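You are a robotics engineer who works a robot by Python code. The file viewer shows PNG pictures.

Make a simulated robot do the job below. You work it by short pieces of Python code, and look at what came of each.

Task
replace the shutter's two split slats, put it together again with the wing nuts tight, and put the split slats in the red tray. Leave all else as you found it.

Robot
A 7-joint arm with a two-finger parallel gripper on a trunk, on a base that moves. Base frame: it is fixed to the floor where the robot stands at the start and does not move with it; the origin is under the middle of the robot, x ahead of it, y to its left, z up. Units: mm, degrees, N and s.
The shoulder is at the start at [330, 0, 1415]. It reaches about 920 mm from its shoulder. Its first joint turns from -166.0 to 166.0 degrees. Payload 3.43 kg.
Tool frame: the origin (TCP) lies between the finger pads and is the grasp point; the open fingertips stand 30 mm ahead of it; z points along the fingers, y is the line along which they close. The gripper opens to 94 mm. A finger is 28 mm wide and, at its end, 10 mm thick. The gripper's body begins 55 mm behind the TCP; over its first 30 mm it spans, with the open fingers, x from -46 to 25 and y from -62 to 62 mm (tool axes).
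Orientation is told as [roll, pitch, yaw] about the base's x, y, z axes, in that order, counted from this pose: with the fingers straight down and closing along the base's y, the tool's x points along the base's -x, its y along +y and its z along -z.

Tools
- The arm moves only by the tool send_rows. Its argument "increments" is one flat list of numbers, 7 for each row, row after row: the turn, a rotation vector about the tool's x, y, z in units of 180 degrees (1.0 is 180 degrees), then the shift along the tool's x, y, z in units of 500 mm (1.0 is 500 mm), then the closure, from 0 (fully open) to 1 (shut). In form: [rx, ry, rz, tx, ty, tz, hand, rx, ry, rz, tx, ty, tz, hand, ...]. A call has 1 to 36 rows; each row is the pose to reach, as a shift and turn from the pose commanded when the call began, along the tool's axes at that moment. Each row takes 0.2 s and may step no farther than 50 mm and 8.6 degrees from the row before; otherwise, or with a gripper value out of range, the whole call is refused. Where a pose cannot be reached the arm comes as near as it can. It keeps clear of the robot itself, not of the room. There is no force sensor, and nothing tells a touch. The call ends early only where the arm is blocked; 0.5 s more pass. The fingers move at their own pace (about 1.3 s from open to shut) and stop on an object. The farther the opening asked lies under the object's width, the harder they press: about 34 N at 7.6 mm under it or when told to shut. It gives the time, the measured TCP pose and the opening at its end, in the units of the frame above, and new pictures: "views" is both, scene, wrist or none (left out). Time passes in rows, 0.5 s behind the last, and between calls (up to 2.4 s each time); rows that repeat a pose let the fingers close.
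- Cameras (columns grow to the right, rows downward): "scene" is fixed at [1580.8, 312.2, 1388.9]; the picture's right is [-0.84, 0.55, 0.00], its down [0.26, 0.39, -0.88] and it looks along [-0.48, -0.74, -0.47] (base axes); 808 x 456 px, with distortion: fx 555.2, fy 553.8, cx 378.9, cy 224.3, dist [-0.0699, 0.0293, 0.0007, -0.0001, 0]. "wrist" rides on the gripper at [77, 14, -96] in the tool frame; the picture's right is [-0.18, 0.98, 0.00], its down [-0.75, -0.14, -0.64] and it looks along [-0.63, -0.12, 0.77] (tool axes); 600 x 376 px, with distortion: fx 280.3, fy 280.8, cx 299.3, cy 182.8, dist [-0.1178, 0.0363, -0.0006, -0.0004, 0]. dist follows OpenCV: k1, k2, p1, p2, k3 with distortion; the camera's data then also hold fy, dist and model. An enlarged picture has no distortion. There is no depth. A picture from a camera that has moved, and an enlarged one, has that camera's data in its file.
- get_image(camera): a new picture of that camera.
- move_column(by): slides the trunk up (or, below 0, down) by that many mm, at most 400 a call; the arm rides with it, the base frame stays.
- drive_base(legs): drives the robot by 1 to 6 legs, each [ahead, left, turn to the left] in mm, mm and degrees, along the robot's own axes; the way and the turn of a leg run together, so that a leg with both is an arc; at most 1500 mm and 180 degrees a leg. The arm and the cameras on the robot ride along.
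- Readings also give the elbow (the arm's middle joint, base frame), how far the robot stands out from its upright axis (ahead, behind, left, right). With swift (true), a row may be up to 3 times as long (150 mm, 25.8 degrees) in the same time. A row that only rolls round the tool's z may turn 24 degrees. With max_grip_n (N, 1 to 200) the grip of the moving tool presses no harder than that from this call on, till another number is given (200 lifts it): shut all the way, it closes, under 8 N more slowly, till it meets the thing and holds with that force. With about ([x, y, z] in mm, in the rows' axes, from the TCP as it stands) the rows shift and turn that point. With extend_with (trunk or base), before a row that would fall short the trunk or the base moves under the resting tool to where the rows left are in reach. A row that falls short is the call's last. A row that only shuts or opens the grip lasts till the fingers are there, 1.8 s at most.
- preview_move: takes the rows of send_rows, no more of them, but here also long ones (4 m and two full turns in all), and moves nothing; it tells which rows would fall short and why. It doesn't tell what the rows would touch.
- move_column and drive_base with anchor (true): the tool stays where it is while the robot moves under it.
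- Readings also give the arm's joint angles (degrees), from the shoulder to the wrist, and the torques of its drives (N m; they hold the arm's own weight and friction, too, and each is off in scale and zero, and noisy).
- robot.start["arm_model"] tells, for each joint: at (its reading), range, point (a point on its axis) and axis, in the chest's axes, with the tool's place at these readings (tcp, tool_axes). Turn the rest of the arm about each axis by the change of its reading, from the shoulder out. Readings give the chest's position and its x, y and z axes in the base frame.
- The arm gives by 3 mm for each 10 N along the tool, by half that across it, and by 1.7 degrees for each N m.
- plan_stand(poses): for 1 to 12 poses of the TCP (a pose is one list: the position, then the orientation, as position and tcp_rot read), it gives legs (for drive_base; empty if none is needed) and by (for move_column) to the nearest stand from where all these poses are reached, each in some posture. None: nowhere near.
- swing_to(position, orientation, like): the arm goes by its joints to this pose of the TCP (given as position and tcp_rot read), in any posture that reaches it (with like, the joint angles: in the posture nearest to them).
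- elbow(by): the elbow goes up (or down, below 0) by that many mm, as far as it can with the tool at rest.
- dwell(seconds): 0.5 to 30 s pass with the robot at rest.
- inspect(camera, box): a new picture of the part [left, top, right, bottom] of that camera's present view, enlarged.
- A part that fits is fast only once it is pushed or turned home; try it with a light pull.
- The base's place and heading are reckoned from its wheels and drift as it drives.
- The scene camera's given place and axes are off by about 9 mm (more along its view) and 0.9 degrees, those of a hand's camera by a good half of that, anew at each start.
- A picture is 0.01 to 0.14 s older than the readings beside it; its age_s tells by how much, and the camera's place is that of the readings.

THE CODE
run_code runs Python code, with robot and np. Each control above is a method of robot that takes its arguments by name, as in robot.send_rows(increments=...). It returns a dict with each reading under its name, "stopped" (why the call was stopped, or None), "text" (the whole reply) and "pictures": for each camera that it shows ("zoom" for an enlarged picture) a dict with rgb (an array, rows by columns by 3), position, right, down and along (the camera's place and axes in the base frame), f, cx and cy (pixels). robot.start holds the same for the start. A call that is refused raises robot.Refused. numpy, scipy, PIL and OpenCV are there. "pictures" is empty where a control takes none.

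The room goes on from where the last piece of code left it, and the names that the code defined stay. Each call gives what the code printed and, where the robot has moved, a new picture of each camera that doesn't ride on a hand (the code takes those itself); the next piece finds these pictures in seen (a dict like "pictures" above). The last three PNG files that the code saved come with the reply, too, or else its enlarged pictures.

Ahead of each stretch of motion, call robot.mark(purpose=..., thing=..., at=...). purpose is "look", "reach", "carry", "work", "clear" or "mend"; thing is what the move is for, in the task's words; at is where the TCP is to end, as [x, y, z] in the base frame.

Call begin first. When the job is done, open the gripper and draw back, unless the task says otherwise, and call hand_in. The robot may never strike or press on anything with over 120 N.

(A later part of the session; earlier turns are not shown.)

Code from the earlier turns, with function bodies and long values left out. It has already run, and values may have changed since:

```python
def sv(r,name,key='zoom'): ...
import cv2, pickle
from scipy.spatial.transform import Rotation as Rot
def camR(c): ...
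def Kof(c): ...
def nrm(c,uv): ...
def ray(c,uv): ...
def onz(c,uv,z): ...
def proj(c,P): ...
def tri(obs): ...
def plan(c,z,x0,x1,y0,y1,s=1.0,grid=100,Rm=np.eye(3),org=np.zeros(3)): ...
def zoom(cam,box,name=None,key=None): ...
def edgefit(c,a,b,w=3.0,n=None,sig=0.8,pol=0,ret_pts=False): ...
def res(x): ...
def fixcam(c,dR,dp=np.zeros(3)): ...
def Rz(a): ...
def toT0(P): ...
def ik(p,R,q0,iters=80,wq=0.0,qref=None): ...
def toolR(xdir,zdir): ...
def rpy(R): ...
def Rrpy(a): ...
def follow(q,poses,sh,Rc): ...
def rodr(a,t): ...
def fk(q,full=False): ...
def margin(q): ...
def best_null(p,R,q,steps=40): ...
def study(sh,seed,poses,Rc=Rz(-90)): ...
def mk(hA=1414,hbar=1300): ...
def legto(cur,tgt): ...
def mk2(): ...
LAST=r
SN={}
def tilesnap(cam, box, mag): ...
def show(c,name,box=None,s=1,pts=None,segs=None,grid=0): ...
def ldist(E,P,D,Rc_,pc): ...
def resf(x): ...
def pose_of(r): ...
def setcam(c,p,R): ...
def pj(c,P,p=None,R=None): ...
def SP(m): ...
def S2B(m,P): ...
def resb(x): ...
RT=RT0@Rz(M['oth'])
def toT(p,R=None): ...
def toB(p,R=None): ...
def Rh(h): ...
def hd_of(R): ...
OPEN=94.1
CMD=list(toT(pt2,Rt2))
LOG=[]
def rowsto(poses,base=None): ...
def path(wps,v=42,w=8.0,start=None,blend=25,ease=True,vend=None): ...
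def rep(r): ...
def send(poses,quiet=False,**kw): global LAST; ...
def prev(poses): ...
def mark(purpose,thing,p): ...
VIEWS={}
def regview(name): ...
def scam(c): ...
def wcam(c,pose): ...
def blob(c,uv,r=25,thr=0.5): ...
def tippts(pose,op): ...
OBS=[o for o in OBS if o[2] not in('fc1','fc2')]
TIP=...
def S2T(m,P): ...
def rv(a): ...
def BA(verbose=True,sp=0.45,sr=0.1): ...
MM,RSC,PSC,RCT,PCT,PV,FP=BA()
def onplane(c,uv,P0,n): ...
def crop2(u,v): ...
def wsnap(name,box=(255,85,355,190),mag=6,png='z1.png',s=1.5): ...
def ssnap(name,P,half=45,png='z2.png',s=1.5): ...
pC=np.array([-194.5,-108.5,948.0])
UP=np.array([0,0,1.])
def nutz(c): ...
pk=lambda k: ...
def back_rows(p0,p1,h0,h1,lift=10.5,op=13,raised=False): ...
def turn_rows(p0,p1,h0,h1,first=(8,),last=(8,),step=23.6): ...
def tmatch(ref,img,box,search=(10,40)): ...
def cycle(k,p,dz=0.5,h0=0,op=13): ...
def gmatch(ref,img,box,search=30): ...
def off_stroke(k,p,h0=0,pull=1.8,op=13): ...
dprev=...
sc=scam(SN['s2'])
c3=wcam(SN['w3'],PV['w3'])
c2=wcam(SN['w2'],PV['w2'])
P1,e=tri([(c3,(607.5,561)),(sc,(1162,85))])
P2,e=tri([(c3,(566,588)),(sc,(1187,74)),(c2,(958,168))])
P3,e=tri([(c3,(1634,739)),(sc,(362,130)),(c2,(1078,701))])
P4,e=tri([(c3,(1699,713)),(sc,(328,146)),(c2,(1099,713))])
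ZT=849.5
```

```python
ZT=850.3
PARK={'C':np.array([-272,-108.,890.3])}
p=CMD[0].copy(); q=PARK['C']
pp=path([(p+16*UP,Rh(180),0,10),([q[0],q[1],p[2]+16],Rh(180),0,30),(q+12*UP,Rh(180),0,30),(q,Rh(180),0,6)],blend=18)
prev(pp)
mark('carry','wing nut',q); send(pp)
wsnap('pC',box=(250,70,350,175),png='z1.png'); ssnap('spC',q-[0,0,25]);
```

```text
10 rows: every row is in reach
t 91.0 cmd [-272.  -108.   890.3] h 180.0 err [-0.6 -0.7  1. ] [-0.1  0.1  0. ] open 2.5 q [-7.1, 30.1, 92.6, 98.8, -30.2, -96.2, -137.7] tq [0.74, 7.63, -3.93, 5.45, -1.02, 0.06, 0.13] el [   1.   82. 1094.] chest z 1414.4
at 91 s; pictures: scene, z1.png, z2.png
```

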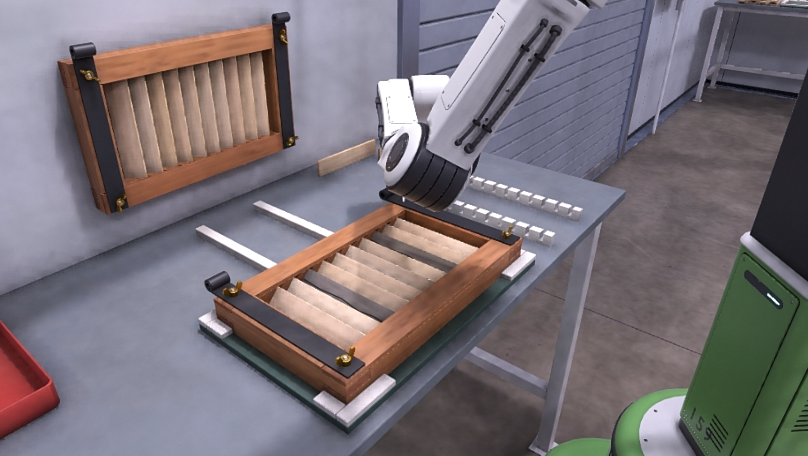

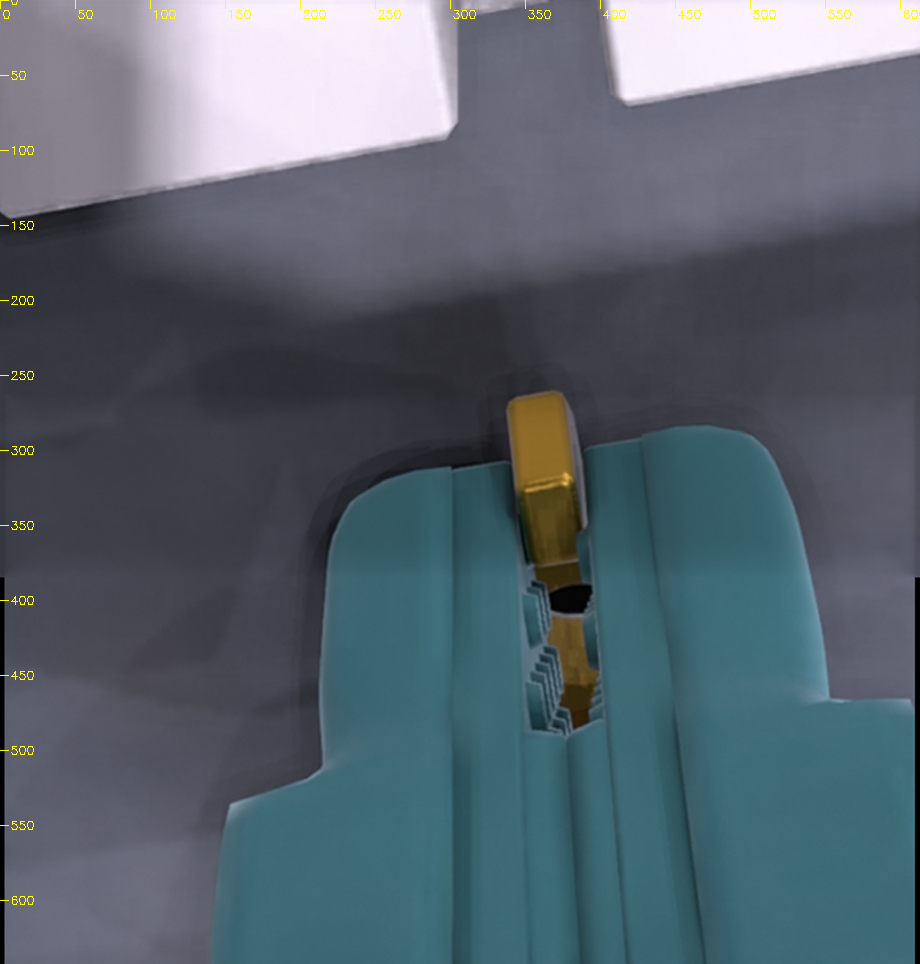

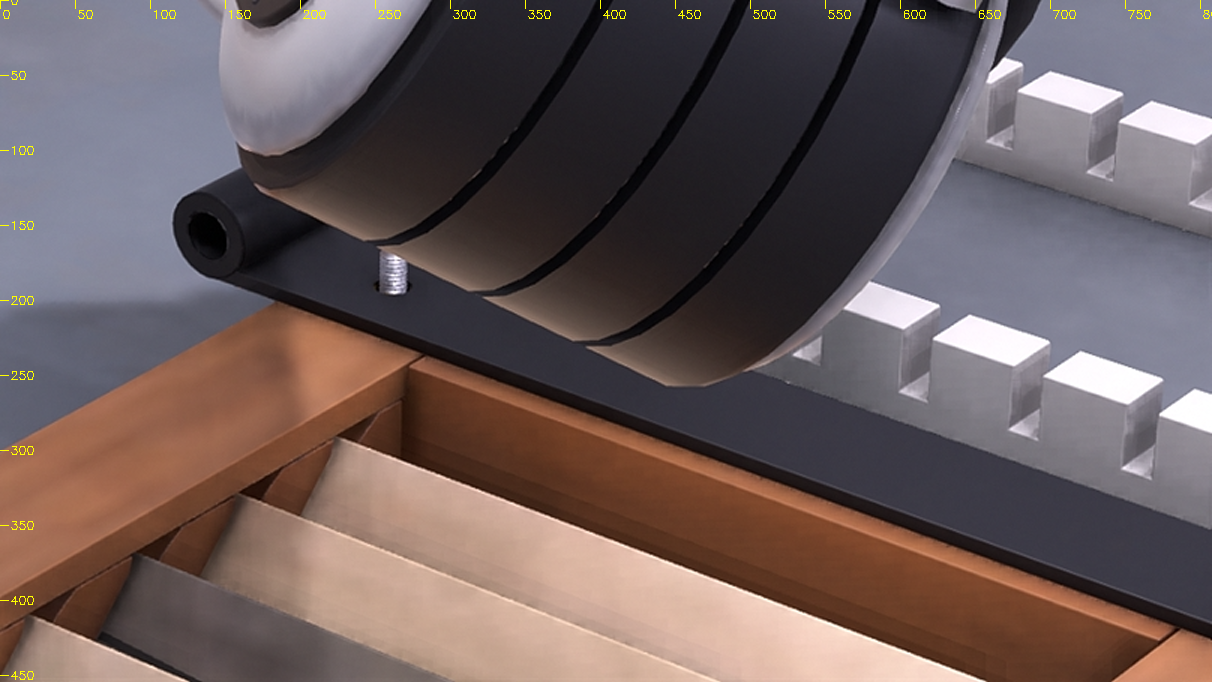

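```python
q=PARK['C']
mark('clear','wing nut',q+30*UP)
send([(q,Rh(180),13),(q+8*UP,Rh(180),14),(q+22*UP,Rh(180),16),(q+30*UP,Rh(180),16)])
wsnap('pC2',box=(240,30,360,160),png='z1.png')
pD=np.array([-194.6,110.3,948.0])
for hs in ([0,90,180],[0,-90,-180],[0,90,0,-90,0,90]):
    wp=[([q[0],q[1],965],Rh(150),16),([-230,0,965],Rh(80),16),(pD+12*UP,Rh(0),14),(pD,Rh(0),14)]+[(pD,Rh(h),14) for h in hs[1:]]
    pp=path(wp,w=20)
    try: prev(pp)
    except robot.Refused as e: print(e)
```

```text
t 92.8 cmd [-272.  -108.   920.3] h 180.0 err [ 1.4 -2.9  1.2] [-0.1  0.1  0. ] open 16.4 q [-6.0, 31.7, 90.6, 102.6, -32.3, -100.2, -139.4] tq [0.5, 9.21, -3.67, 4.94, -0.98, -0.06, 0.11] el [   7.   74. 1098.] chest z 1414.7 
20 rows: every row is in reach
20 rows: would fall short: row 11, 12, 13, 14, 15, 16, 17, 18 (row 11: joint 3, 7 at its end (1 is at the shoulder); short by 3.0 mm and 131.0 degrees; another posture of the arm reaches the last pose; with extend_with the robot looks for a place from which the rows are in reach)
33 rows: would fall short: row 19, 20, 21, 22, 23, 24, 25, 26, 27, 28 (row 19: joint 3, 7 at its end (1 is at the shoulder); short by 3.0 mm and 146.0 degrees; another posture of the arm reaches the last pose; with extend_with the robot looks for a place from which the rows are in reach)
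at 93 s; pictures: scene, z1.png
```

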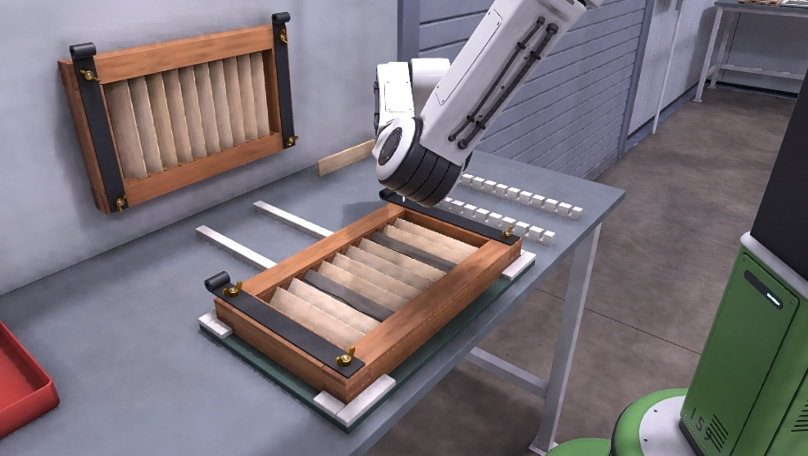

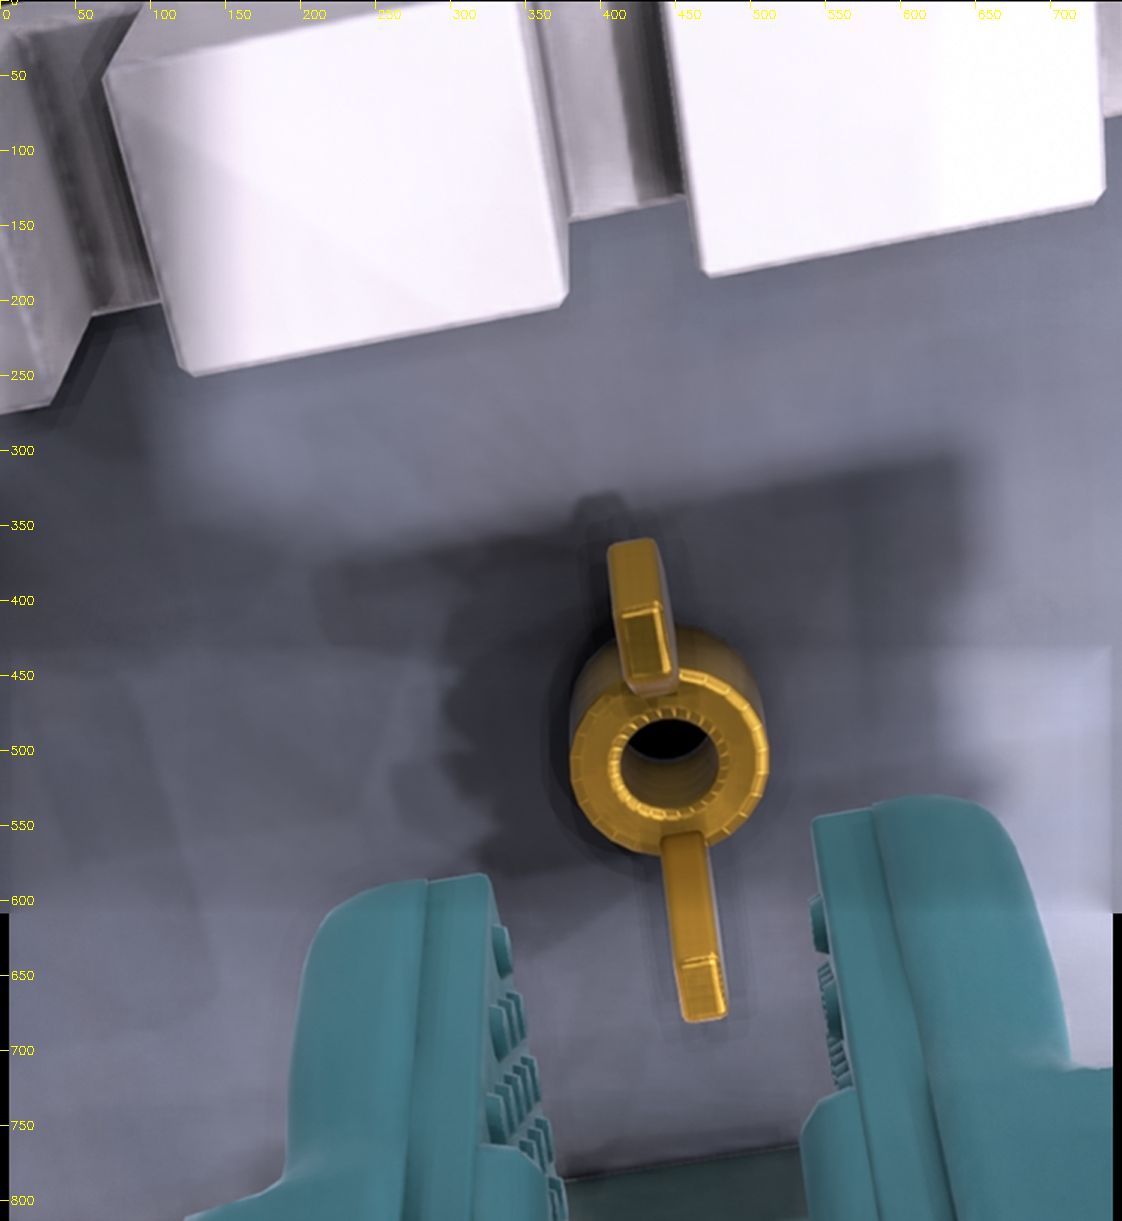

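```python
def rowsto(poses,base=None):
    p0,R0=(base or CMD)[:2]; inc=[]; last=np.zeros(3)
    for p,R,g in poses:
        v=Rot.from_matrix(R0.T@R).as_rotvec(); a=np.linalg.norm(v)
        if a>1e-6:
            cands=[v*(1+2*np.pi*k/a) for k in (0,-1,1)]; v=min(cands,key=lambda c:np.linalg.norm(c-last))
        last=v
        inc+=list(v/np.pi)+list(R0.T@(np.array(p)-p0)/500)+[float(np.clip(1-g/OPEN,0,1))]
    return [float(v) for v in inc]
for hs in ([0,90,180,200],[0,-90,-180],[0,90,0,-90,0,90]):
    wp=[([q[0],q[1],965],Rh(150),16),([-230,0,965],Rh(80),16),(pD+12*UP,Rh(0),14),(pD,Rh(0),14)]+[(pD,Rh(h),14) for h in hs[1:]]
    pp=path(wp,w=20)
    try: prev(pp)
    except robot.Refused as e: print(e)
c=wcam(SN['pC2'],VIEWS['pC2']['cmd']); print(onz(c,[(446,509)],ZT+8.3),onz(c,[(431,429),(468,659)],ZT+18.2))
```

```text
21 rows: every row is in reach
20 rows: every row is in reach
33 rows: every row is in reach
[[-274.744 -107.384  858.6  ]] [[-287.371 -107.152  868.5  ]
 [-263.304 -107.303  868.5  ]]
at 93 s; pictures: scene
```

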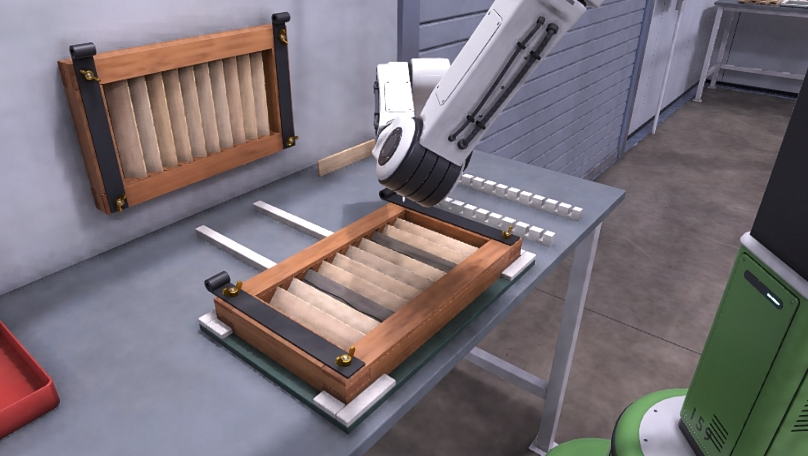

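```python
ca=wcam(SN['pC'],VIEWS['pC']['cmd']); cb=wcam(SN['pC2'],VIEWS['pC2']['cmd'])
print(onz(ca,[(300,92),(416,70)],874),onz(cb,[(373,205),(471,184)],874))
print(tri([(ca,(300,92)),(cb,(373,205))]),tri([(ca,(416,70)),(cb,(471,184))]))
for r_ in LOG: 
    p,R=toT(*pose_of(r_[3])); print((p-r_[0]).round(1),round(hd_of(r_[1])),end=' | ')
E_=np.array([toT(pose_of(r_[3])[0])-r_[0] for r_ in LOG]); print(E_.mean(0),E_.std(0))
for k in VIEWS:
    V=VIEWS[k]; print(k,(V['cam'][0]-V['cmd'][0]-V['cmd'][1]@np.array([76.7,14,-96.3])).round(1),(V['read'][0]-V['cmd'][0]).round(1))
```

```text
[[-308.405 -109.079  874.   ]
 [-308.446 -101.32   874.   ]] [[-308.833 -108.539  874.   ]
 [-308.976 -100.636  874.   ]]
(array([-310.728, -108.426,  880.399]), [0.22, 0.22]) (array([-310.982, -101.001,  880.907]), [0.33, 0.33])
[ 0.6 -0.1  0.9] 66 | [-0.4  0.8  1.1] -2 | [-0.2 -0.5  1.3] 0 | [-0.8 -1.   0.8] 90 | [0.4 0.2 2.2] 180 | [0.8 0.8 0.8] 0 | [-0.7 -0.4  1. ] 0 | [-0.7  0.2  0.5] 0 | [-0.3 -0.9  1.8] 0 | [0.4 1.6 0.8] 0 | [0.4 2.  0.8] 0 | [ 0.1 -0.6  0.6] 0 | [ 0.1 -0.   2.2] 0 | [-0.3  0.8  2.9] 0 | [ 0.8 -0.3 -0.5] 180 | [ 1.6 -0.4  0.8] 180 | [-0.4 -0.9  0.6] 180 | [-0.6 -0.7  1. ] 180 | [ 1.4 -2.9  1.2] 180 | [ 0.121 -0.124  1.097] [0.694 1.039 0.729]
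w2 [ 0.4 -1.4  1. ] [0. 0. 0.]
w3 [ 1.7 -0.6  1. ] [ 0.6 -0.1  0.9]
w4 [ 0.4 -1.1  1.6] [-0.4  0.8  1.1]
w5 [-1.1 -0.8  1.9] [-0.2 -0.5  1.3]
w6 [-0.2 -1.4  0.9] [-0.8 -1.   0.8]
w7 [0.4 0.1 0.7] [0.4 0.2 2.2]
w8 [-0.4 -0.7  1. ] [0.8 0.8 0.8]
wk [-0.1 -0.8  1.2] [-0.3  0.8  2.9]
e10 [ 2.   0.2 -0.3] [ 0.8 -0.3 -0.5]
e11 [ 1.2 -1.7  1.6] [ 1.6 -0.4  0.8]
e11b [-0.5  0.   1.4] [-0.4 -0.9  0.6]
pC [0.6 0.4 1.1] [-0.6 -0.7  1. ]
pC2 [ 0.9 -1.7  2.4] [ 1.4 -2.9  1.2]
at 93 s; pictures: none, as the robot has not moved
```

```python
def chestT(r=None):
    r=r or LAST; return toT(r['chest position'],np.array(r['chest axes']).T)
CH=np.mean([toT(l[3]['chest position']) for l in LOG],0); RCH=RT.T@Rz(-32.4); print(CH)
def sim(poses,q=None,every=False,dz=0):
    q=np.array(q if q is not None else LAST['joint angles'],float); out=[]; ch=CH+UP*dz
    for p,R,g in poses:
        q,ok=ik(RCH.T@(np.array(p)+1.1*UP-ch),RCH.T@R,q); out.append((q.copy(),ok,RCH@fk(q,True)[2][3]+ch))
    return out
o=sim([(pC,Rh(h),0) for h in range(0,181,5)],q=[0.3,74.5,119.8,105.9,-65.3,-67.4,16.5]); print(o[0][0].round(0),o[18][0].round(0),o[-1][0].round(0))
pA=np.array([198.6,-108.4,948.]); pB=np.array([198.5,110.4,948.])
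wp=[([q[0],q[1],965],Rh(150),16),([-230,0,965],Rh(80),16),(pD+12*UP,Rh(0),14),(pD,Rh(0),14)]
q0=sim(path(wp))[-1][0]
for nm,P in (('D',pD),):
    for sg in (1,-1):
        o=sim([(P,Rh(sg*h),0) for h in range(0,181,5)],q=q0)
        for i in (0,18,36): print(nm,sg*5*i,o[i][0].round(0),o[i][1],o[i][2].round(0))
```

```text
[-111.264  230.492 1414.537]
[  0.  74. 120. 106. -65. -67.  16.] [ -9.  59. 109. 107. -55. -83. -63.] [ -20.   38.   97.  109.  -39. -101. -136.]
D 0 [  8.  72. 139. 136. -40. -74. -27.] True [  61.  -68. 1272.]
D 90 [-26.  53. 136. 137. -34. -93. -84.] True [ 138.  100. 1171.]
D 180 [ -61.   40.  146.  139.  -22. -104. -145.] True [ 103.  258. 1111.]
D 0 [  8.  72. 139. 136. -40. -74. -27.] True [  61.  -68. 1272.]
D -90 [ 33.  84. 147. 136. -39. -60.  35.] True [ -73. -134. 1345.]
D -180 [ 33.  84. 147. 136. -39. -60. 125.] True [ -73. -134. 1345.]
at 93 s; pictures: none, as the robot has not moved
```

```python
mark('reach','wing nut',pD)
pp=path([([-268,-100,975],Rh(150),16),([-232,5,978],Rh(78),16),(pD+24*UP,Rh(8),14),(pD+14*UP,Rh(0),14,8)],v=35,w=16)
send(pp,swift=True)
wsnap('D0',box=(235,50,375,175),png='z1.png'); ssnap('sD0',pD-[0,0,25]);
c=wcam(SN['D0'],VIEWS['D0']['cmd']); u=pj(c,[-194.8,110.26,917.53])[0]; print(u); b=blob(SN['D0'],u,r=40,thr=0.25); print(b,onz(c,b[0],917.5))
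```

```text
t 95.9 cmd [-194.6  110.3  962. ] h 0.0 err [ 0.2 -0.4  0.3] [-0.   0.1  0. ] open 14.1 q [8.3, 72.9, 137.5, 137.9, -41.7, -75.3, -28.5] tq [-0.59, 10.68, -2.86, 3.6, -0.86, -0.09, 0.04] el [  61.  -73. 1281.] chest z 1416.1 
[479.717 493.29 ]
(array([468.499, 473.336]), np.float64(17.233198304710495)) [[-192.588  110.964  917.5  ]]
at 96 s; pictures: scene, z1.png, z2.png
```

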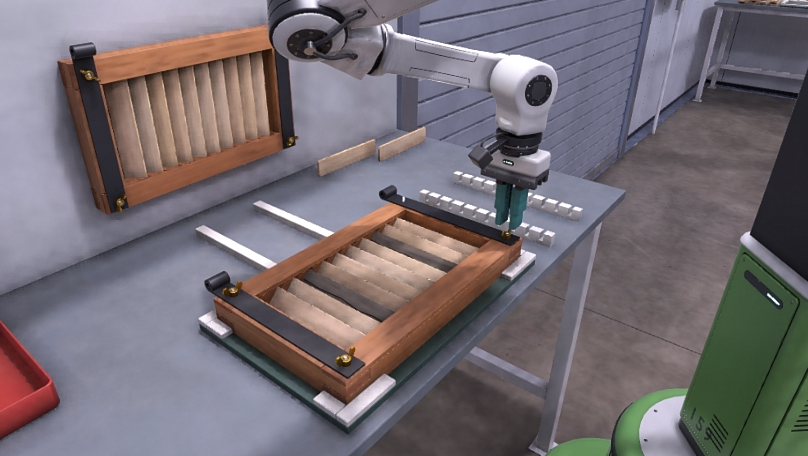

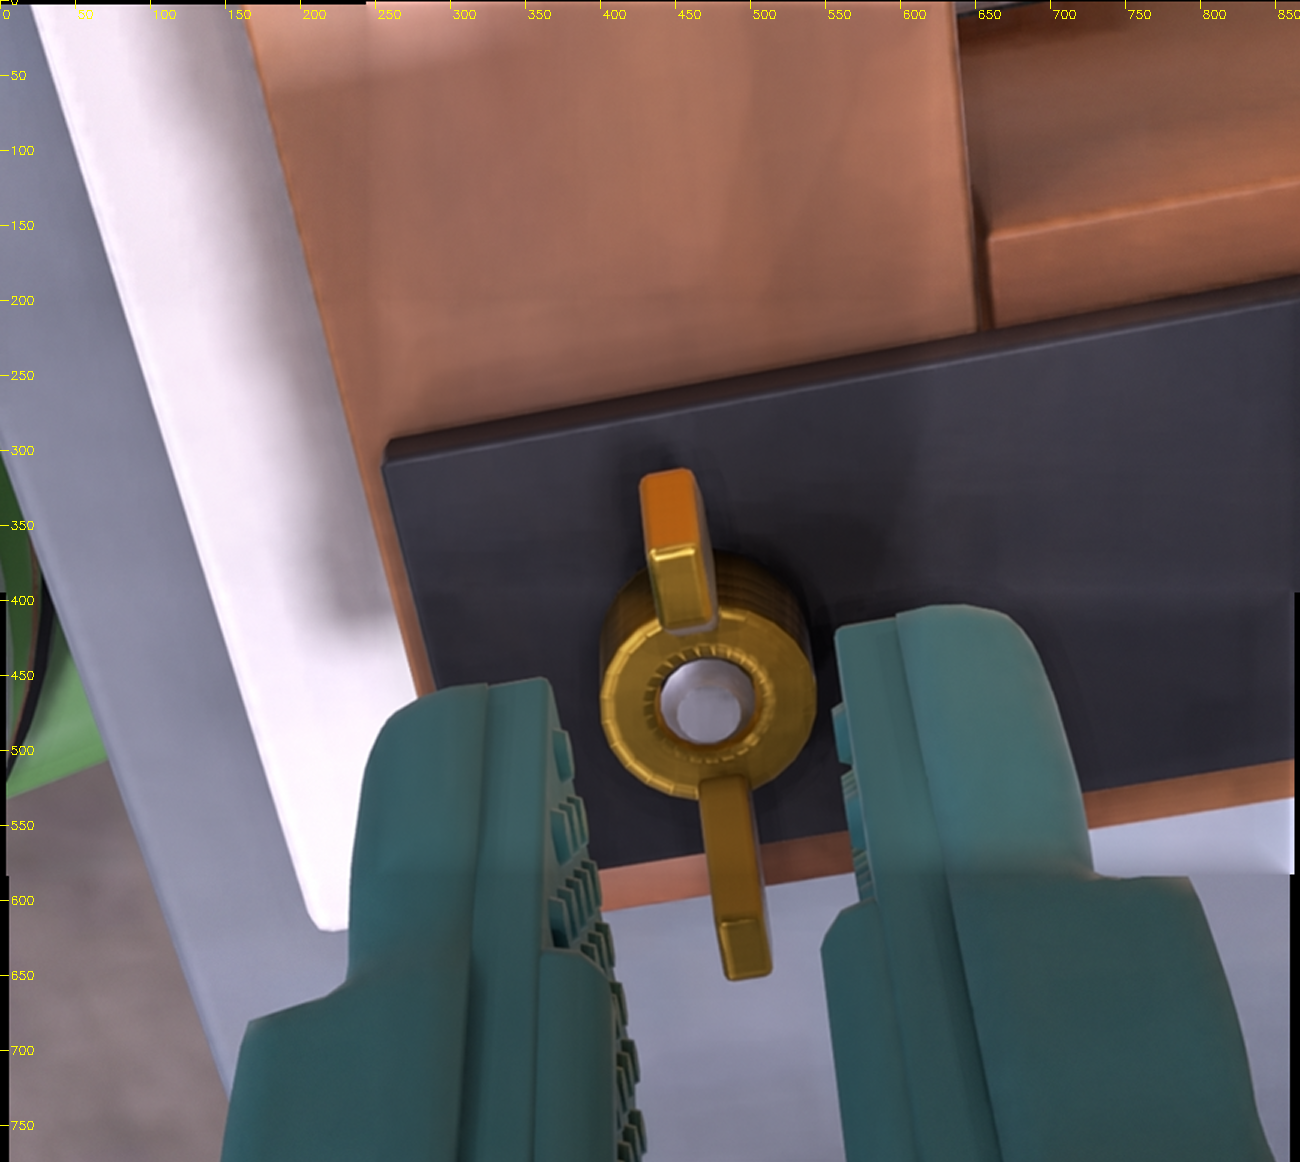

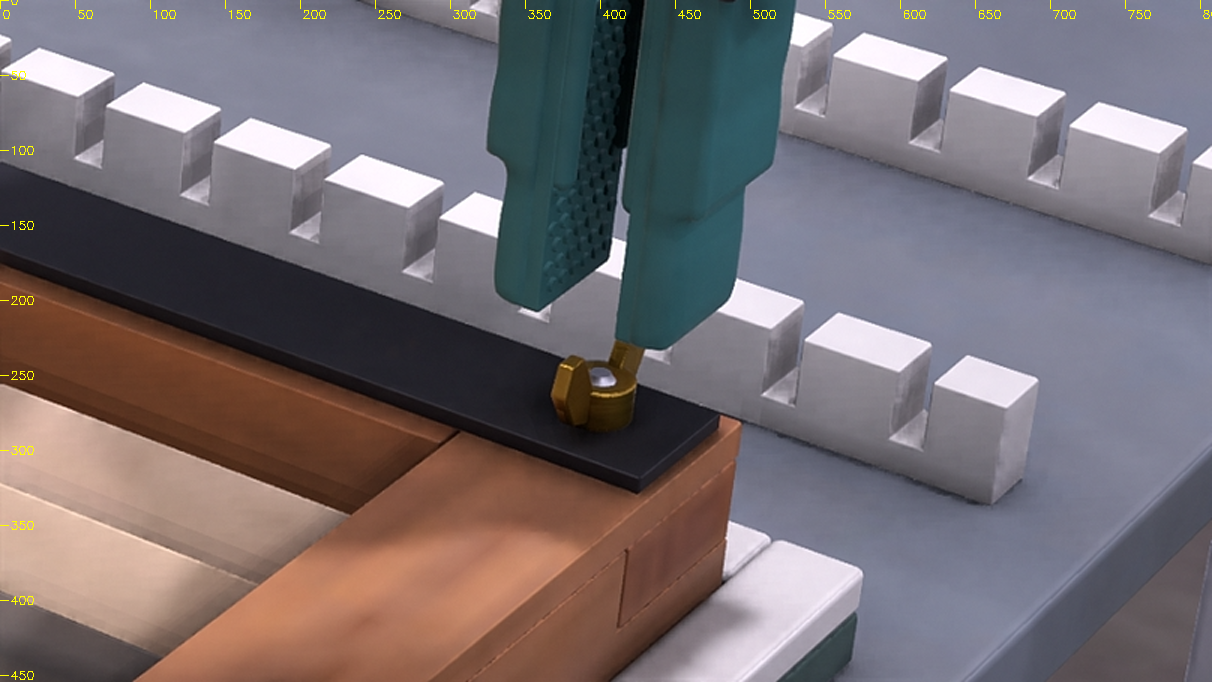

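```python
sD=scam(SN['sD0']); c=wcam(SN['D0'],VIEWS['D0']['cmd'])
print(onz(c,(472.3,475.3),917.5), tri([(c,(472.3,475.3)),(sD,(400.3,249))]))
print(pj(sD,tippts(VIEWS['D0']['cmd'],14.1)*1),pj(sD,[-194.8,110.26,917.53]))
OBS+=[('D0','D0','D',(472.3,475.3),1.0),('sD0','scene','D',(400.3,249),1.0),('D0','D0','sD1',(255,309),3),('D0','D0','Dr',(657,156),4)]
TIP+=[('sD0','D0',[13.6,7.05,30],(358,207.5),1.3),('sD0','D0',[13.6,-7.05,30],(409.5,227),1.5)]
OBS+=[('w7','w7','C',(346,369.5),1.0),('w7','w7','Co',(94,128),3),('w7','w7','Ci',(521,47),3)]
MM,RSC,PSC,RCT,PCT,PV,FP=BA()
```

```text
[[-192.851  110.652  917.5  ]] (array([-192.069,  110.69 ,  919.156]), [0.16, 0.16])
[[405.801 231.733]
 [454.824 194.163]
 [360.059 215.977]
 [409.582 179.049]] [[402.552 250.046]]
{'ox': (3.3, 0.51), 'oy': (0.22, 0.41), 'oth': (-0.17, 0.09), 'L': (218.79, 0.44), 'W': (129.26, 0.28), 'Wi': (89.52, 0.23), 'zt': (903.98, 0.45), 'tc': (7.11, 0.43), 'sx': (197.28, 0.4), 'sy': (109.56, 0.19), 'zs': (916.91, 0.38), 'sw': (15.35, 0.23), 'ts': (3.04, 0.41), 'ye': (127.15, 0.29), 'Li': (176.01, 0.45)}
scene [-0.056 -0.028 -0.147  9.769  4.102  1.521] handeye [-0.034  0.044  0.069  0.085  0.062 -0.13 ] bias [0.136 0.032 0.796 0.062 0.034 0.005]
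D0 [-0.37 -0.21  0.2  -0.03  0.04  0.02]
w2 [ 0.04 -0.19 -0.45 -0.02 -0.02 -0.03]
w3 [ 0.51  0.43 -0.4   0.02  0.02 -0.09]
w4 [-0.06 -0.27  0.34  0.04 -0.03 -0.04]
w7 [-0.05  0.28  0.46  0.08 -0.01  0.01]
{'fw1': array([-181.94, -108.67,  925.22]), 'fw2': array([-206.74, -108.68,  925.17])}
{'A': array([ 200.26, -109.91,  916.91]), 'B': array([200.9 , 109.22, 916.91]), 'C': array([-194.31, -108.77,  916.91]), 'D': array([-193.67,  110.36,  916.91])}
[(('s2', 'scene', 'D'), array([-1.8, -2.6])), (('s3f', 'w3', [13.6, 30, 30]), array([ 2.7, -1.2])), (('s4', 'w4', [13.6, 9, 30]), array([2.7, 1.3])), (('sD0', 'D0', [13.6, 7.05, 30]), array([2.9, 1.9]))]
at 96 s; pictures: none, as the robot has not moved
```

```python
def wingbox(c,P,h=0):
    u=pj(c,np.array([P[0]+14*np.cos(np.radians(h)),P[1]+14*np.sin(np.radians(h)),MM['zs']+3]))[0]; s_=np.linalg.norm(pj(c,P+[0,0,10])-pj(c,P))/29
    return (int(u[0]-15*s_),int(u[1]-21*s_),int(u[0]+15*s_),int(u[1]+19*s_))
def unscrew(nm,p,k0=0,k1=10,h0=0):
    global REFI
    for k in range(k0,k1):
        a,b=p+UP*0.5*k,p+UP*0.5*(k+1); mark('work','wing nut',b)
        send([(a,Rh(h0),0)]+turn_rows(a,b,h0,h0+180,first=(4,8,14) if k==0 else (8,))+[(b,Rh(h0+180),13)]+back_rows(b,b,h0+180,h0),quiet=k>0)
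        c=ssnap('u',p-[0,0,25],png='z2.png',s=2)
        if k==0: REFI=SN['u']['rgb']; hprev=0; continue
        if k==k0: hprev=0.5*(k-1)
        pxm=(pj(c,p*[1,1,0]+[14,0,926])-pj(c,p*[1,1,0]+[14,0,925]))[0]
        d,mx=tmatch(REFI,SN['u']['rgb'],wingbox(c,p*[1,1,0]+[0,0,917])); hh=d[1]/pxm[1]; print(k+1,d,mx,round(hh+0.5,2),end=' | ')
        if not(0.2<hh-hprev<0.8) or mx<0.85 or abs(d[0]-hh*pxm[0])>3.5: print('CHECK'); return False
        hprev=hh
    return True
pD=np.array([-193.4,110.6,947.6])
mark('reach','wing nut',pD); send([(pD+7*UP,Rh(0),13),(pD+2*UP,Rh(0),13),(pD,Rh(0),13)])
print(unscrew('D',pD,0,3)); rep(LAST); wsnap('wk',box=(255,70,355,175),png='z1.png');
```

```text
t 97.2 cmd [-193.4  110.6  947.6] h 0.0 err [-0.6  0.5  2.2] [-0.1 -0.   0. ] open 13.2 q [8.0, 71.9, 139.2, 136.1, -40.0, -74.1, -28.0] tq [0.75, 10.96, -3.09, 3.94, -0.98, -0.09, 0.09] el [  60.  -69. 1272.] chest z 1416.1 
t 103.5 cmd [-193.4  110.6  948.1] h 0.0 err [-0.6 -1.3 -0. ] [-0.2 -0.2  0. ] open 13.2 q [18.2, 77.1, 141.9, 135.8, -40.5, -68.2, -38.6] tq [0.96, 12.25, -2.62, 3.25, -0.86, -0.02, 0.18] el [  13. -101. 1304.] chest z 1416.5 
2 [ 0.  -1.5] 0.99 0.98 | 3 [-0.5  -2.75] 0.99 1.37 | True
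t 115.3 cmd [-193.4  110.6  949.1] h 0.0 err [0.5 0.1 1.4] [-0.2  0.2 -0.1] open 13.2 q [15.4, 76.1, 141.2, 136.1, -40.4, -69.4, -35.8] tq [0.21, 11.62, -2.59, 3.26, -0.87, 0.07, 0.1] el [  27.  -96. 1299.] chest z 1416.3
at 115 s; pictures: scene, z2.png, z1.png
```

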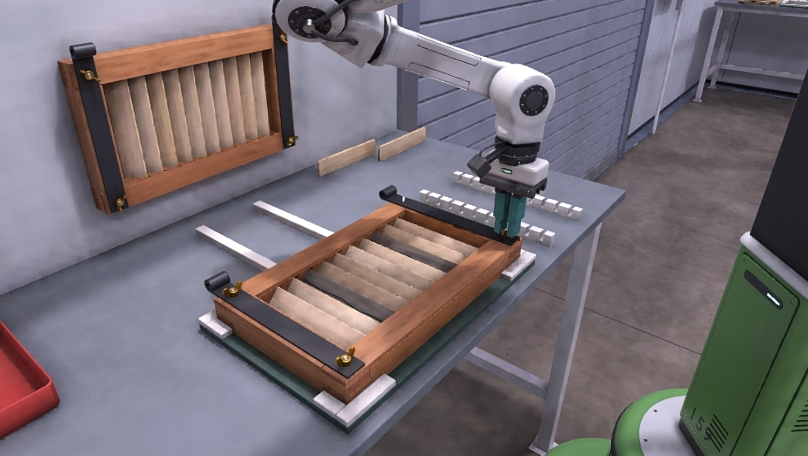

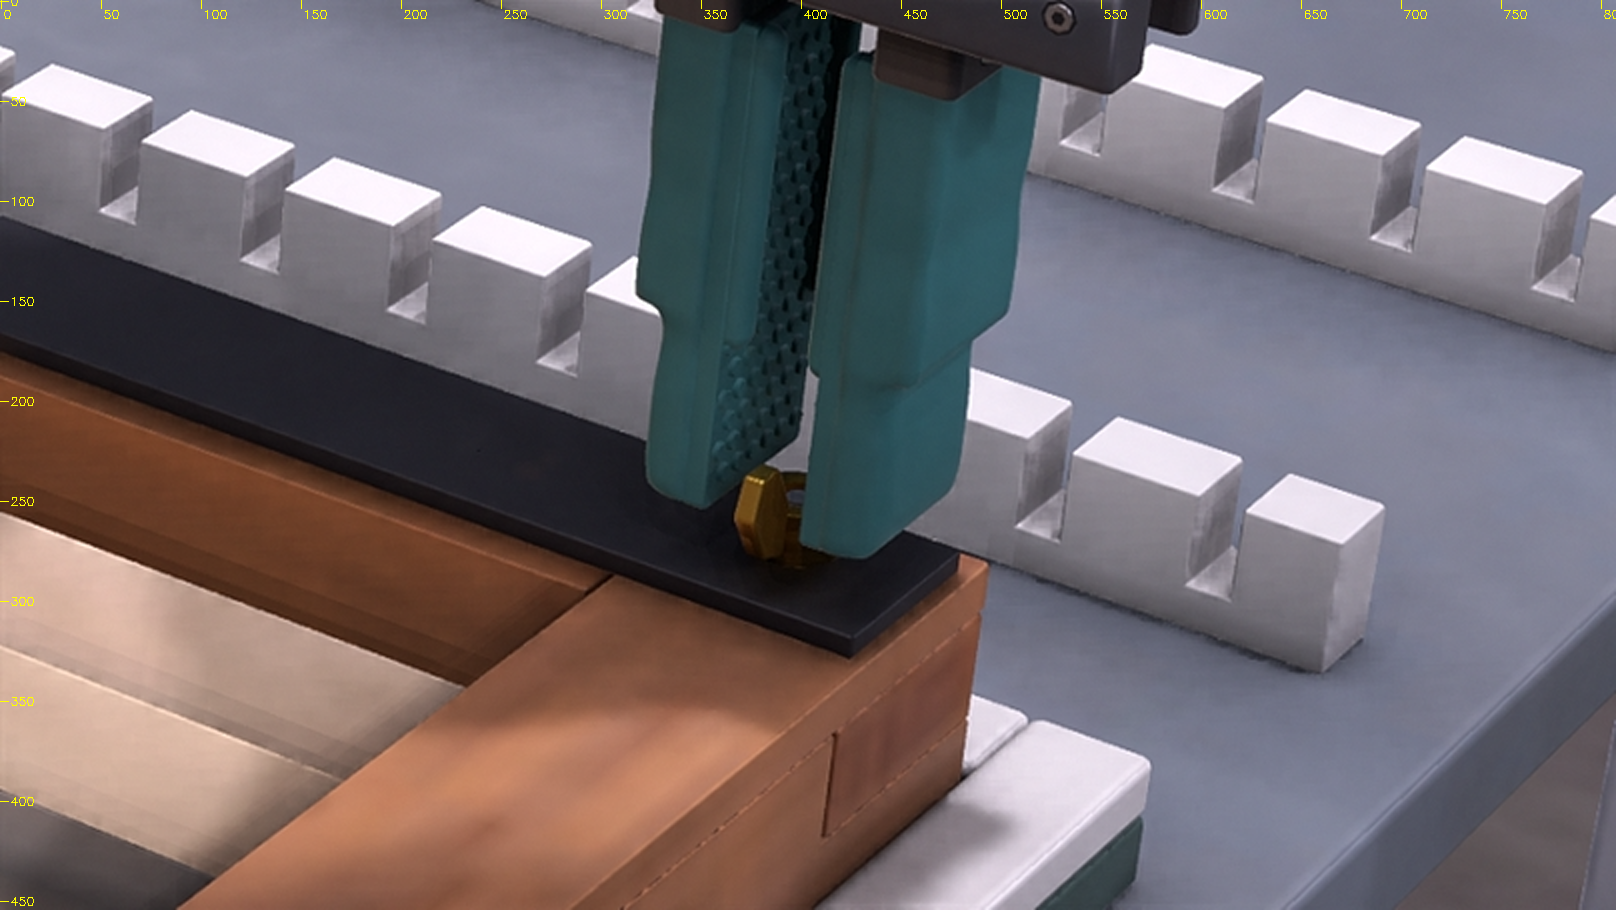

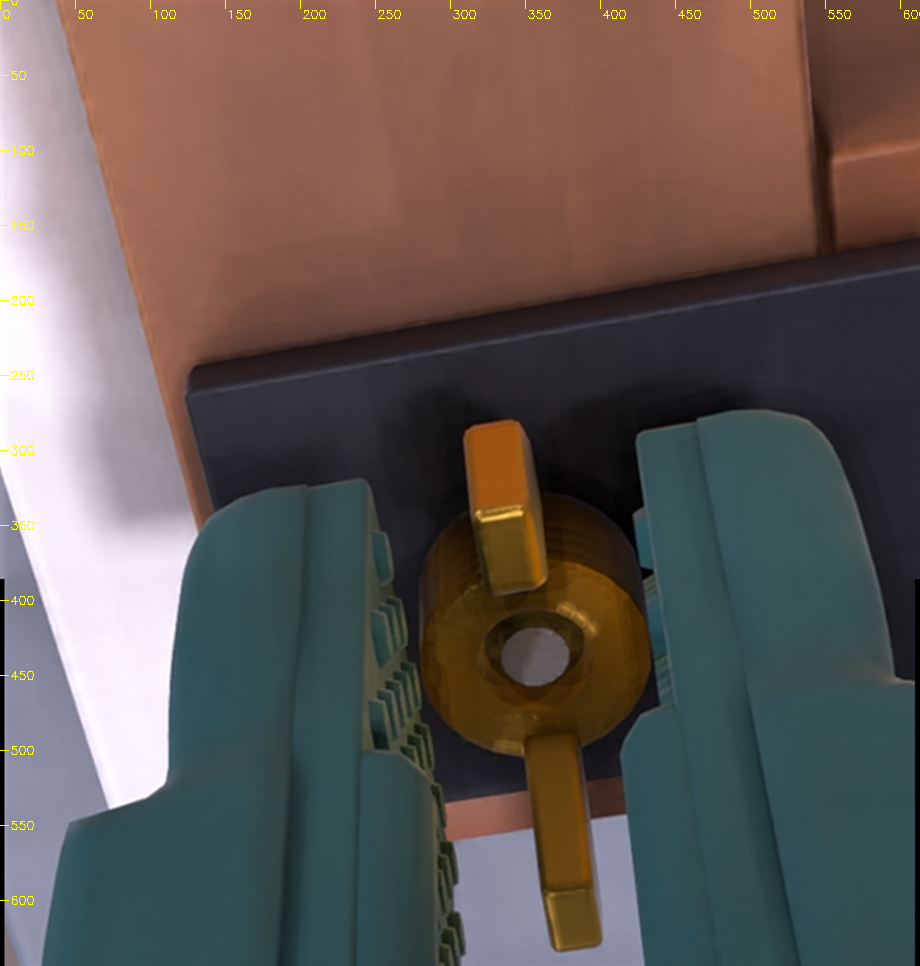

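```python
def laststroke(p,k=10,h0=0,pull=2.5):
    a,b=p+UP*0.5*k,p+UP*0.5*(k+1); mark('work','wing nut',b+pull*UP)
    rows=turn_rows(a,b+UP*1.0,h0,h0+180)
    send([(a,Rh(h0),0)]+rows+[(b+pull*UP,Rh(h0+180),0)])
if unscrew('D',pD,3,10):
    laststroke(pD); wsnap('eD',box=(250,70,350,133),png='z1.png')
```

```text
4 [ 0.25 -4.25] 0.99 1.85 | 5 [ 0.5 -5.5] 0.99 2.25 | 6 [ 0.25 -7.25] 0.99 2.8 | 7 [ 0.   -8.75] 0.99 3.28 | 8 [  0.5  -10.25] 0.99 3.75 | 9 [  0.5 -12. ] 0.99 4.31 | 10 [  0.75 -13.5 ] 0.99 4.79 | t 158.3 cmd [-193.4  110.6  955.6] h 180.0 err [ 0.6 -0.5  1.4] [0.3 0.  0. ] open 2.3 q [-49.8, 43.3, 140.6, 139.7, -26.6, -102.4, -153.4] tq [0.85, 5.01, -1.83, 5.23, -0.97, 0.09, 0.12] el [ 122.  218. 1125.] chest z 1413.9
at 158 s; pictures: scene, z2.png, z1.png
```

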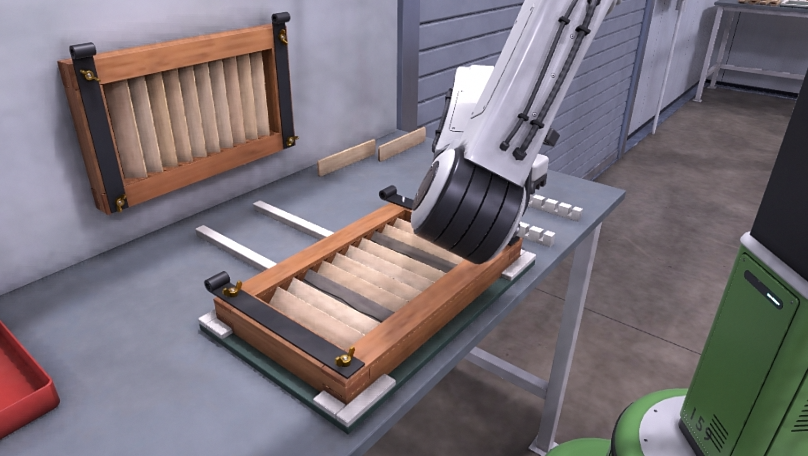

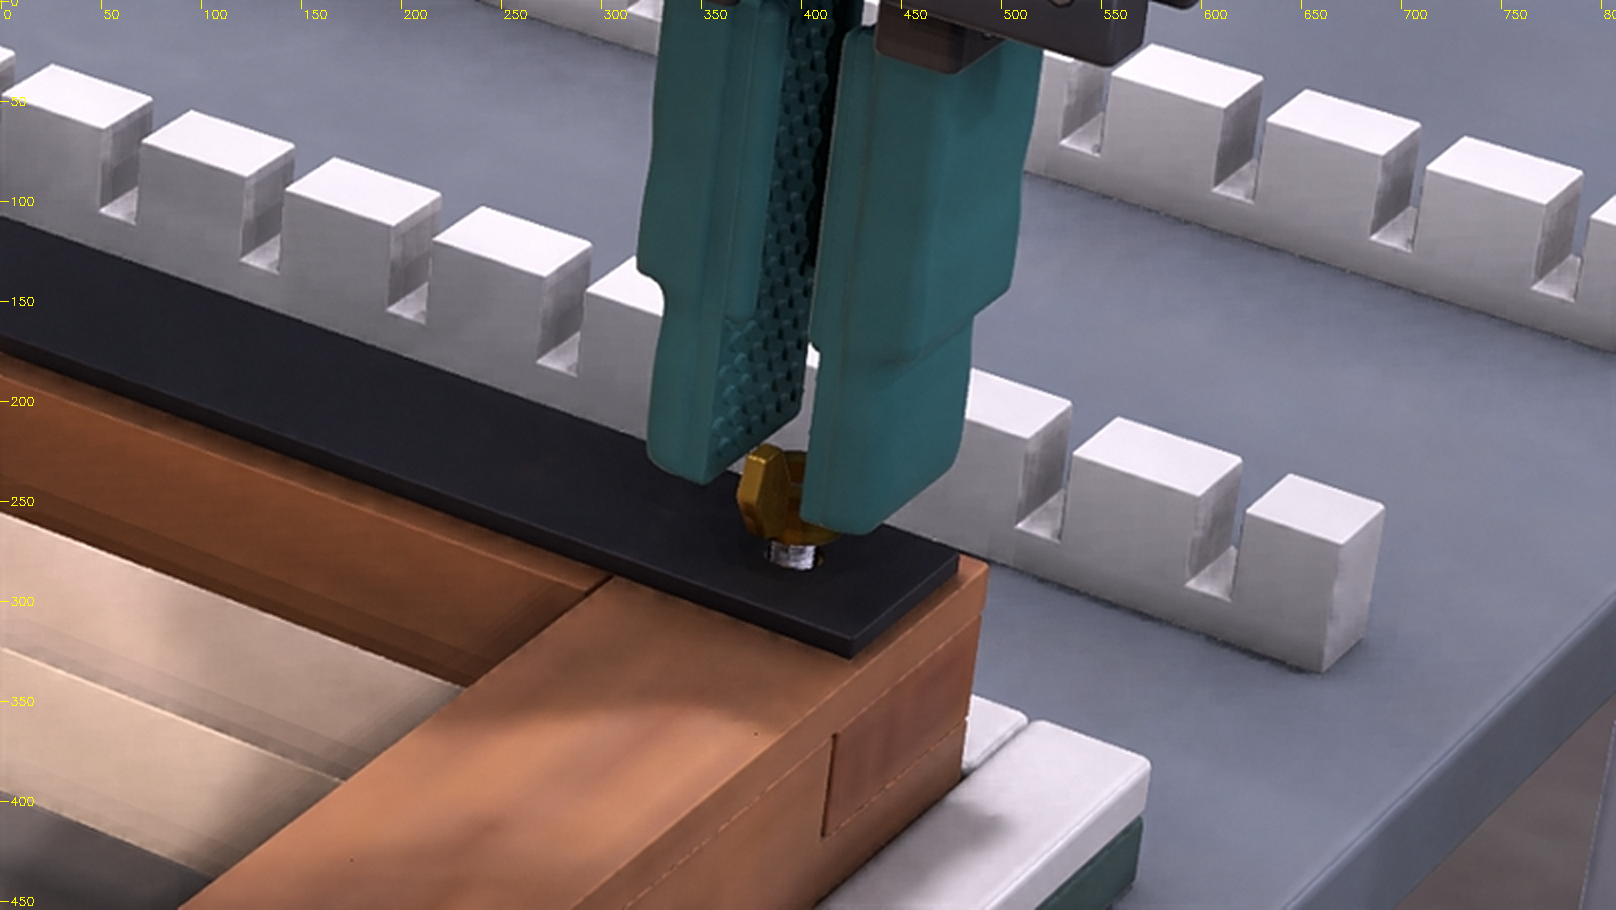

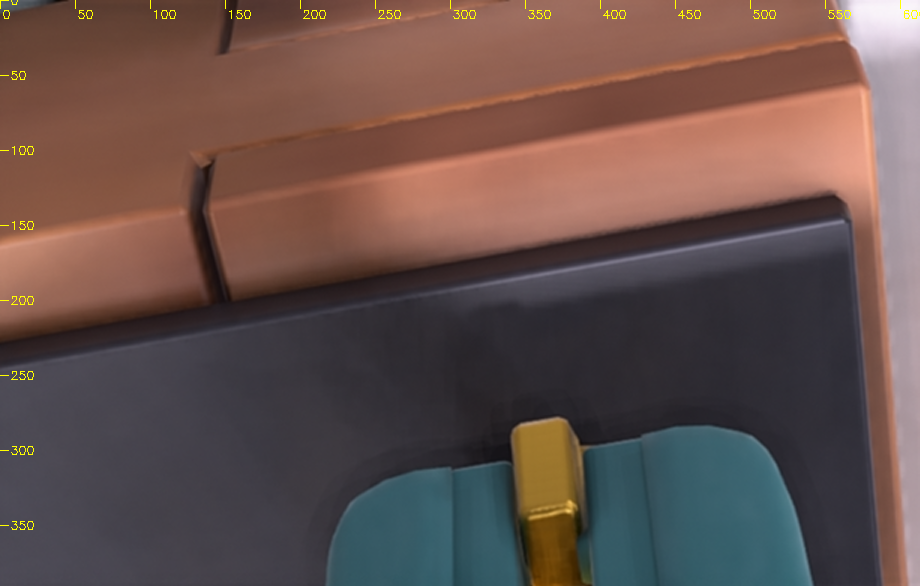

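```python
def liftcheck(ref,box=(130,50,590,150),d=2):
    mark('work','wing nut',CMD[0]+d*UP); send([(CMD[0]+d*UP,CMD[1],0)]); wsnap('lc',box=(250,70,350,133),png='z1.png')
    a=cv2.cvtColor(SN[ref]['rgb'],cv2.COLOR_RGB2GRAY).astype(np.float32); b=cv2.cvtColor(SN['lc']['rgb'],cv2.COLOR_RGB2GRAY).astype(np.float32)
    l,t,r_,b_=box; w=(r_-l)//4
    d1,m1=gmatch(SN[ref]['rgb'],SN['lc']['rgb'],(l-15,t+30,l+w,b_+50),search=25); d2,m2=gmatch(SN[ref]['rgb'],SN['lc']['rgb'],(r_-w,t-25,r_+5,b_),search=20)
    print(d1,m1,d2,m2,'rise about',round((d1[0]-d2[0])/430*160,1))
liftcheck('eD')
```

```text
t 159.0 cmd [-193.4  110.6  957.6] h 180.0 err [-0.7 -1.4  1.6] [ 0.2  0.1 -0.2] open 2.3 q [-49.7, 43.0, 140.3, 140.0, -26.7, -102.9, -153.3] tq [0.51, 4.72, -2.25, 5.01, -0.89, -0.09, 0.03] el [ 122.  210. 1123.] chest z 1413.9 
[5. 0.] 0.97 [-1.  0.] 0.95 rise about 2.2
at 159 s; pictures: scene, z1.png
```

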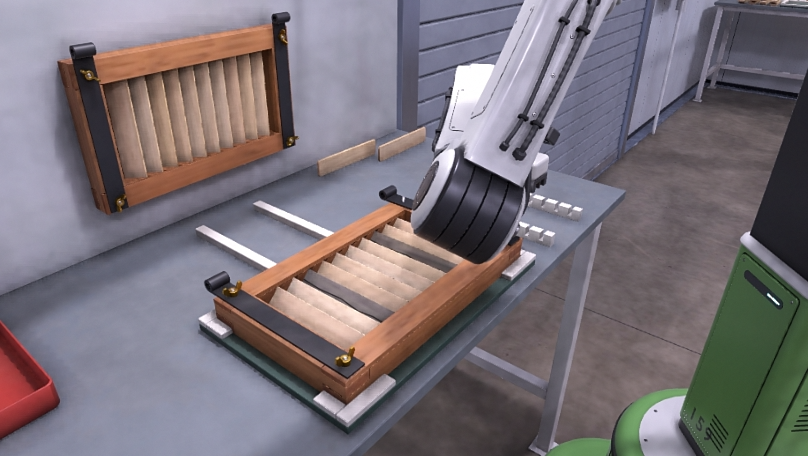

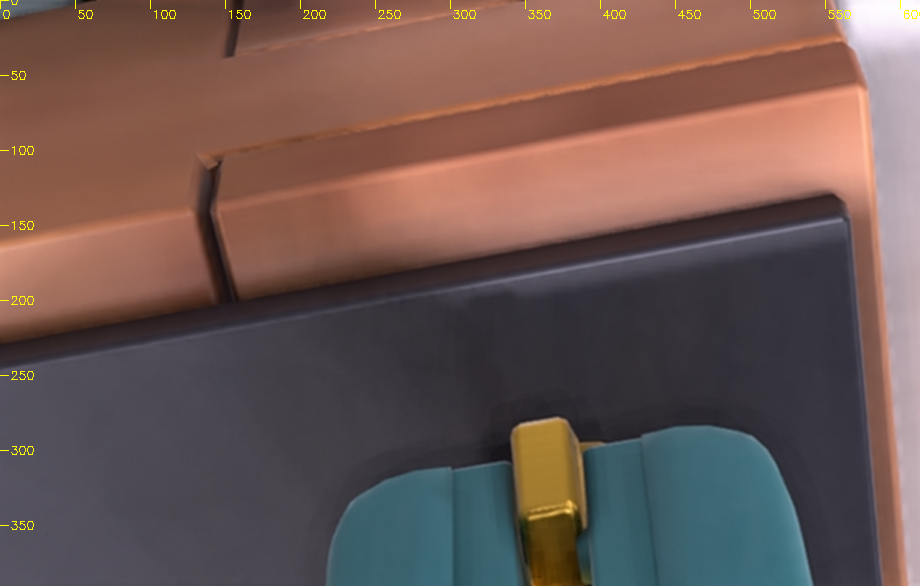

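```python
ZT=849.6
def park(nm,q,h=180,hq=None,hi=16):
    hq=h if hq is None else hq
    PARK[nm]=np.array(q,float); q=PARK[nm]; p=CMD[0].copy()
    pp=path([(p+hi*UP,Rh(h),0,10),([q[0],q[1],p[2]+hi],Rh(hq),0,30),(q+12*UP,Rh(hq),0,30),(q,Rh(hq),0,6)],blend=18)
    mark('carry','wing nut',q); send(pp); wsnap('p'+nm,box=(250,70,350,133),png=None)
    mark('clear','wing nut',q+30*UP)
    send([(q,Rh(hq),13),(q+8*UP,Rh(hq),14),(q+22*UP,Rh(hq),16),(q+30*UP,Rh(hq),16)])
    wsnap('p'+nm+'2',box=(240,30,360,160),png='z1.png')
park('D',[-272,108,889.4])
wp=[([-268,108,975],Rh(150),16),([-100,-20,990],Rh(90),16),([100,0,990],Rh(30),16),(pB+24*UP,Rh(8),14),(pB+14*UP,Rh(0),14,8)]
o=sim(path(wp,v=35,w=16))
for qq,ok,el in o: print(qq.round(0),ok,el.round(0))
```

```text
t 161.4 cmd [-272.   108.   889.4] h 180.0 err [-0.4 -0.4  0.4] [ 0.2  0.1 -0.2] open 2.3 q [-38.8, 32.0, 141.9, 124.6, -19.4, -98.0, -158.3] tq [0.38, 2.08, -1.87, 5.51, -0.94, 0.07, 0.09] el [  54.  181. 1083.] chest z 1415.6 
t 163.4 cmd [-272.   108.   919.4] h 180.0 err [ 0.3 -0.6  1.9] [ 0.2  0.1 -0.2] open 16.1 q [-38.7, 31.7, 140.0, 129.5, -20.5, -103.4, -158.6] tq [0.77, 1.27, -1.41, 5.78, -1.0, -0.11, 0.06] el [  52.  182. 1085.] chest z 1415.6 
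[ -36.   32.  137.  132.  -22. -106. -152.] True [  54.  169. 1086.]
[ -31.   33.  132.  135.  -25. -110. -140.] True [  54.  150. 1091.]
[ -28.   37.  128.  137.  -30. -109. -129.] True [  70.  134. 1104.]
[ -28.   43.  125.  137.  -35. -105. -119.] True [ 100.  121. 1128.]
[ -28.   49.  123.  136.  -40. -100. -109.] True [ 128.  109. 1156.]
[-28.  55. 122. 134. -45. -95. -98.] True [ 154.  100. 1188.]
[-28.  61. 121. 132. -49. -89. -86.] True [ 176.   93. 1221.]
[-29.  67. 120. 129. -53. -84. -74.] True [ 193.   89. 1253.]
[-30.  72. 121. 127. -57. -78. -61.] True [ 210.   93. 1285.]
[-33.  78. 124. 127. -59. -72. -48.] True [ 226.  107. 1316.]
[-36.  83. 126. 126. -61. -66. -34.] True [ 239.  122. 1347.]
[-38.  88. 129. 124. -64. -60. -19.] True [ 247.  136. 1376.]
[-39.  92. 132. 121. -67. -54.  -4.] True [ 252.  147. 1402.]
[-41.  96. 135. 119. -70. -48.  12.] True [ 254.  157. 1425.]
[-43.  98. 138. 116. -73. -44.  26.] True [ 256.  171. 1440.]
[-46. 100. 141. 116. -74. -40.  35.] True [ 258.  192. 1450.]
[-49. 101. 144. 115. -75. -36.  45.] True [ 259.  212. 1458.]
[-52. 102. 147. 113. -77. -33.  56.] True [ 258.  235. 1463.]
[-57. 102. 147. 111. -78. -33.  69.] True [ 257.  267. 1458.]
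[-58. 100. 147. 110. -78. -33.  77.] True [ 257.  276. 1451.]
[-58. 100. 147. 109. -78. -33.  80.] True [ 257.  277. 1447.]
at 163 s; pictures: scene, z1.png
```

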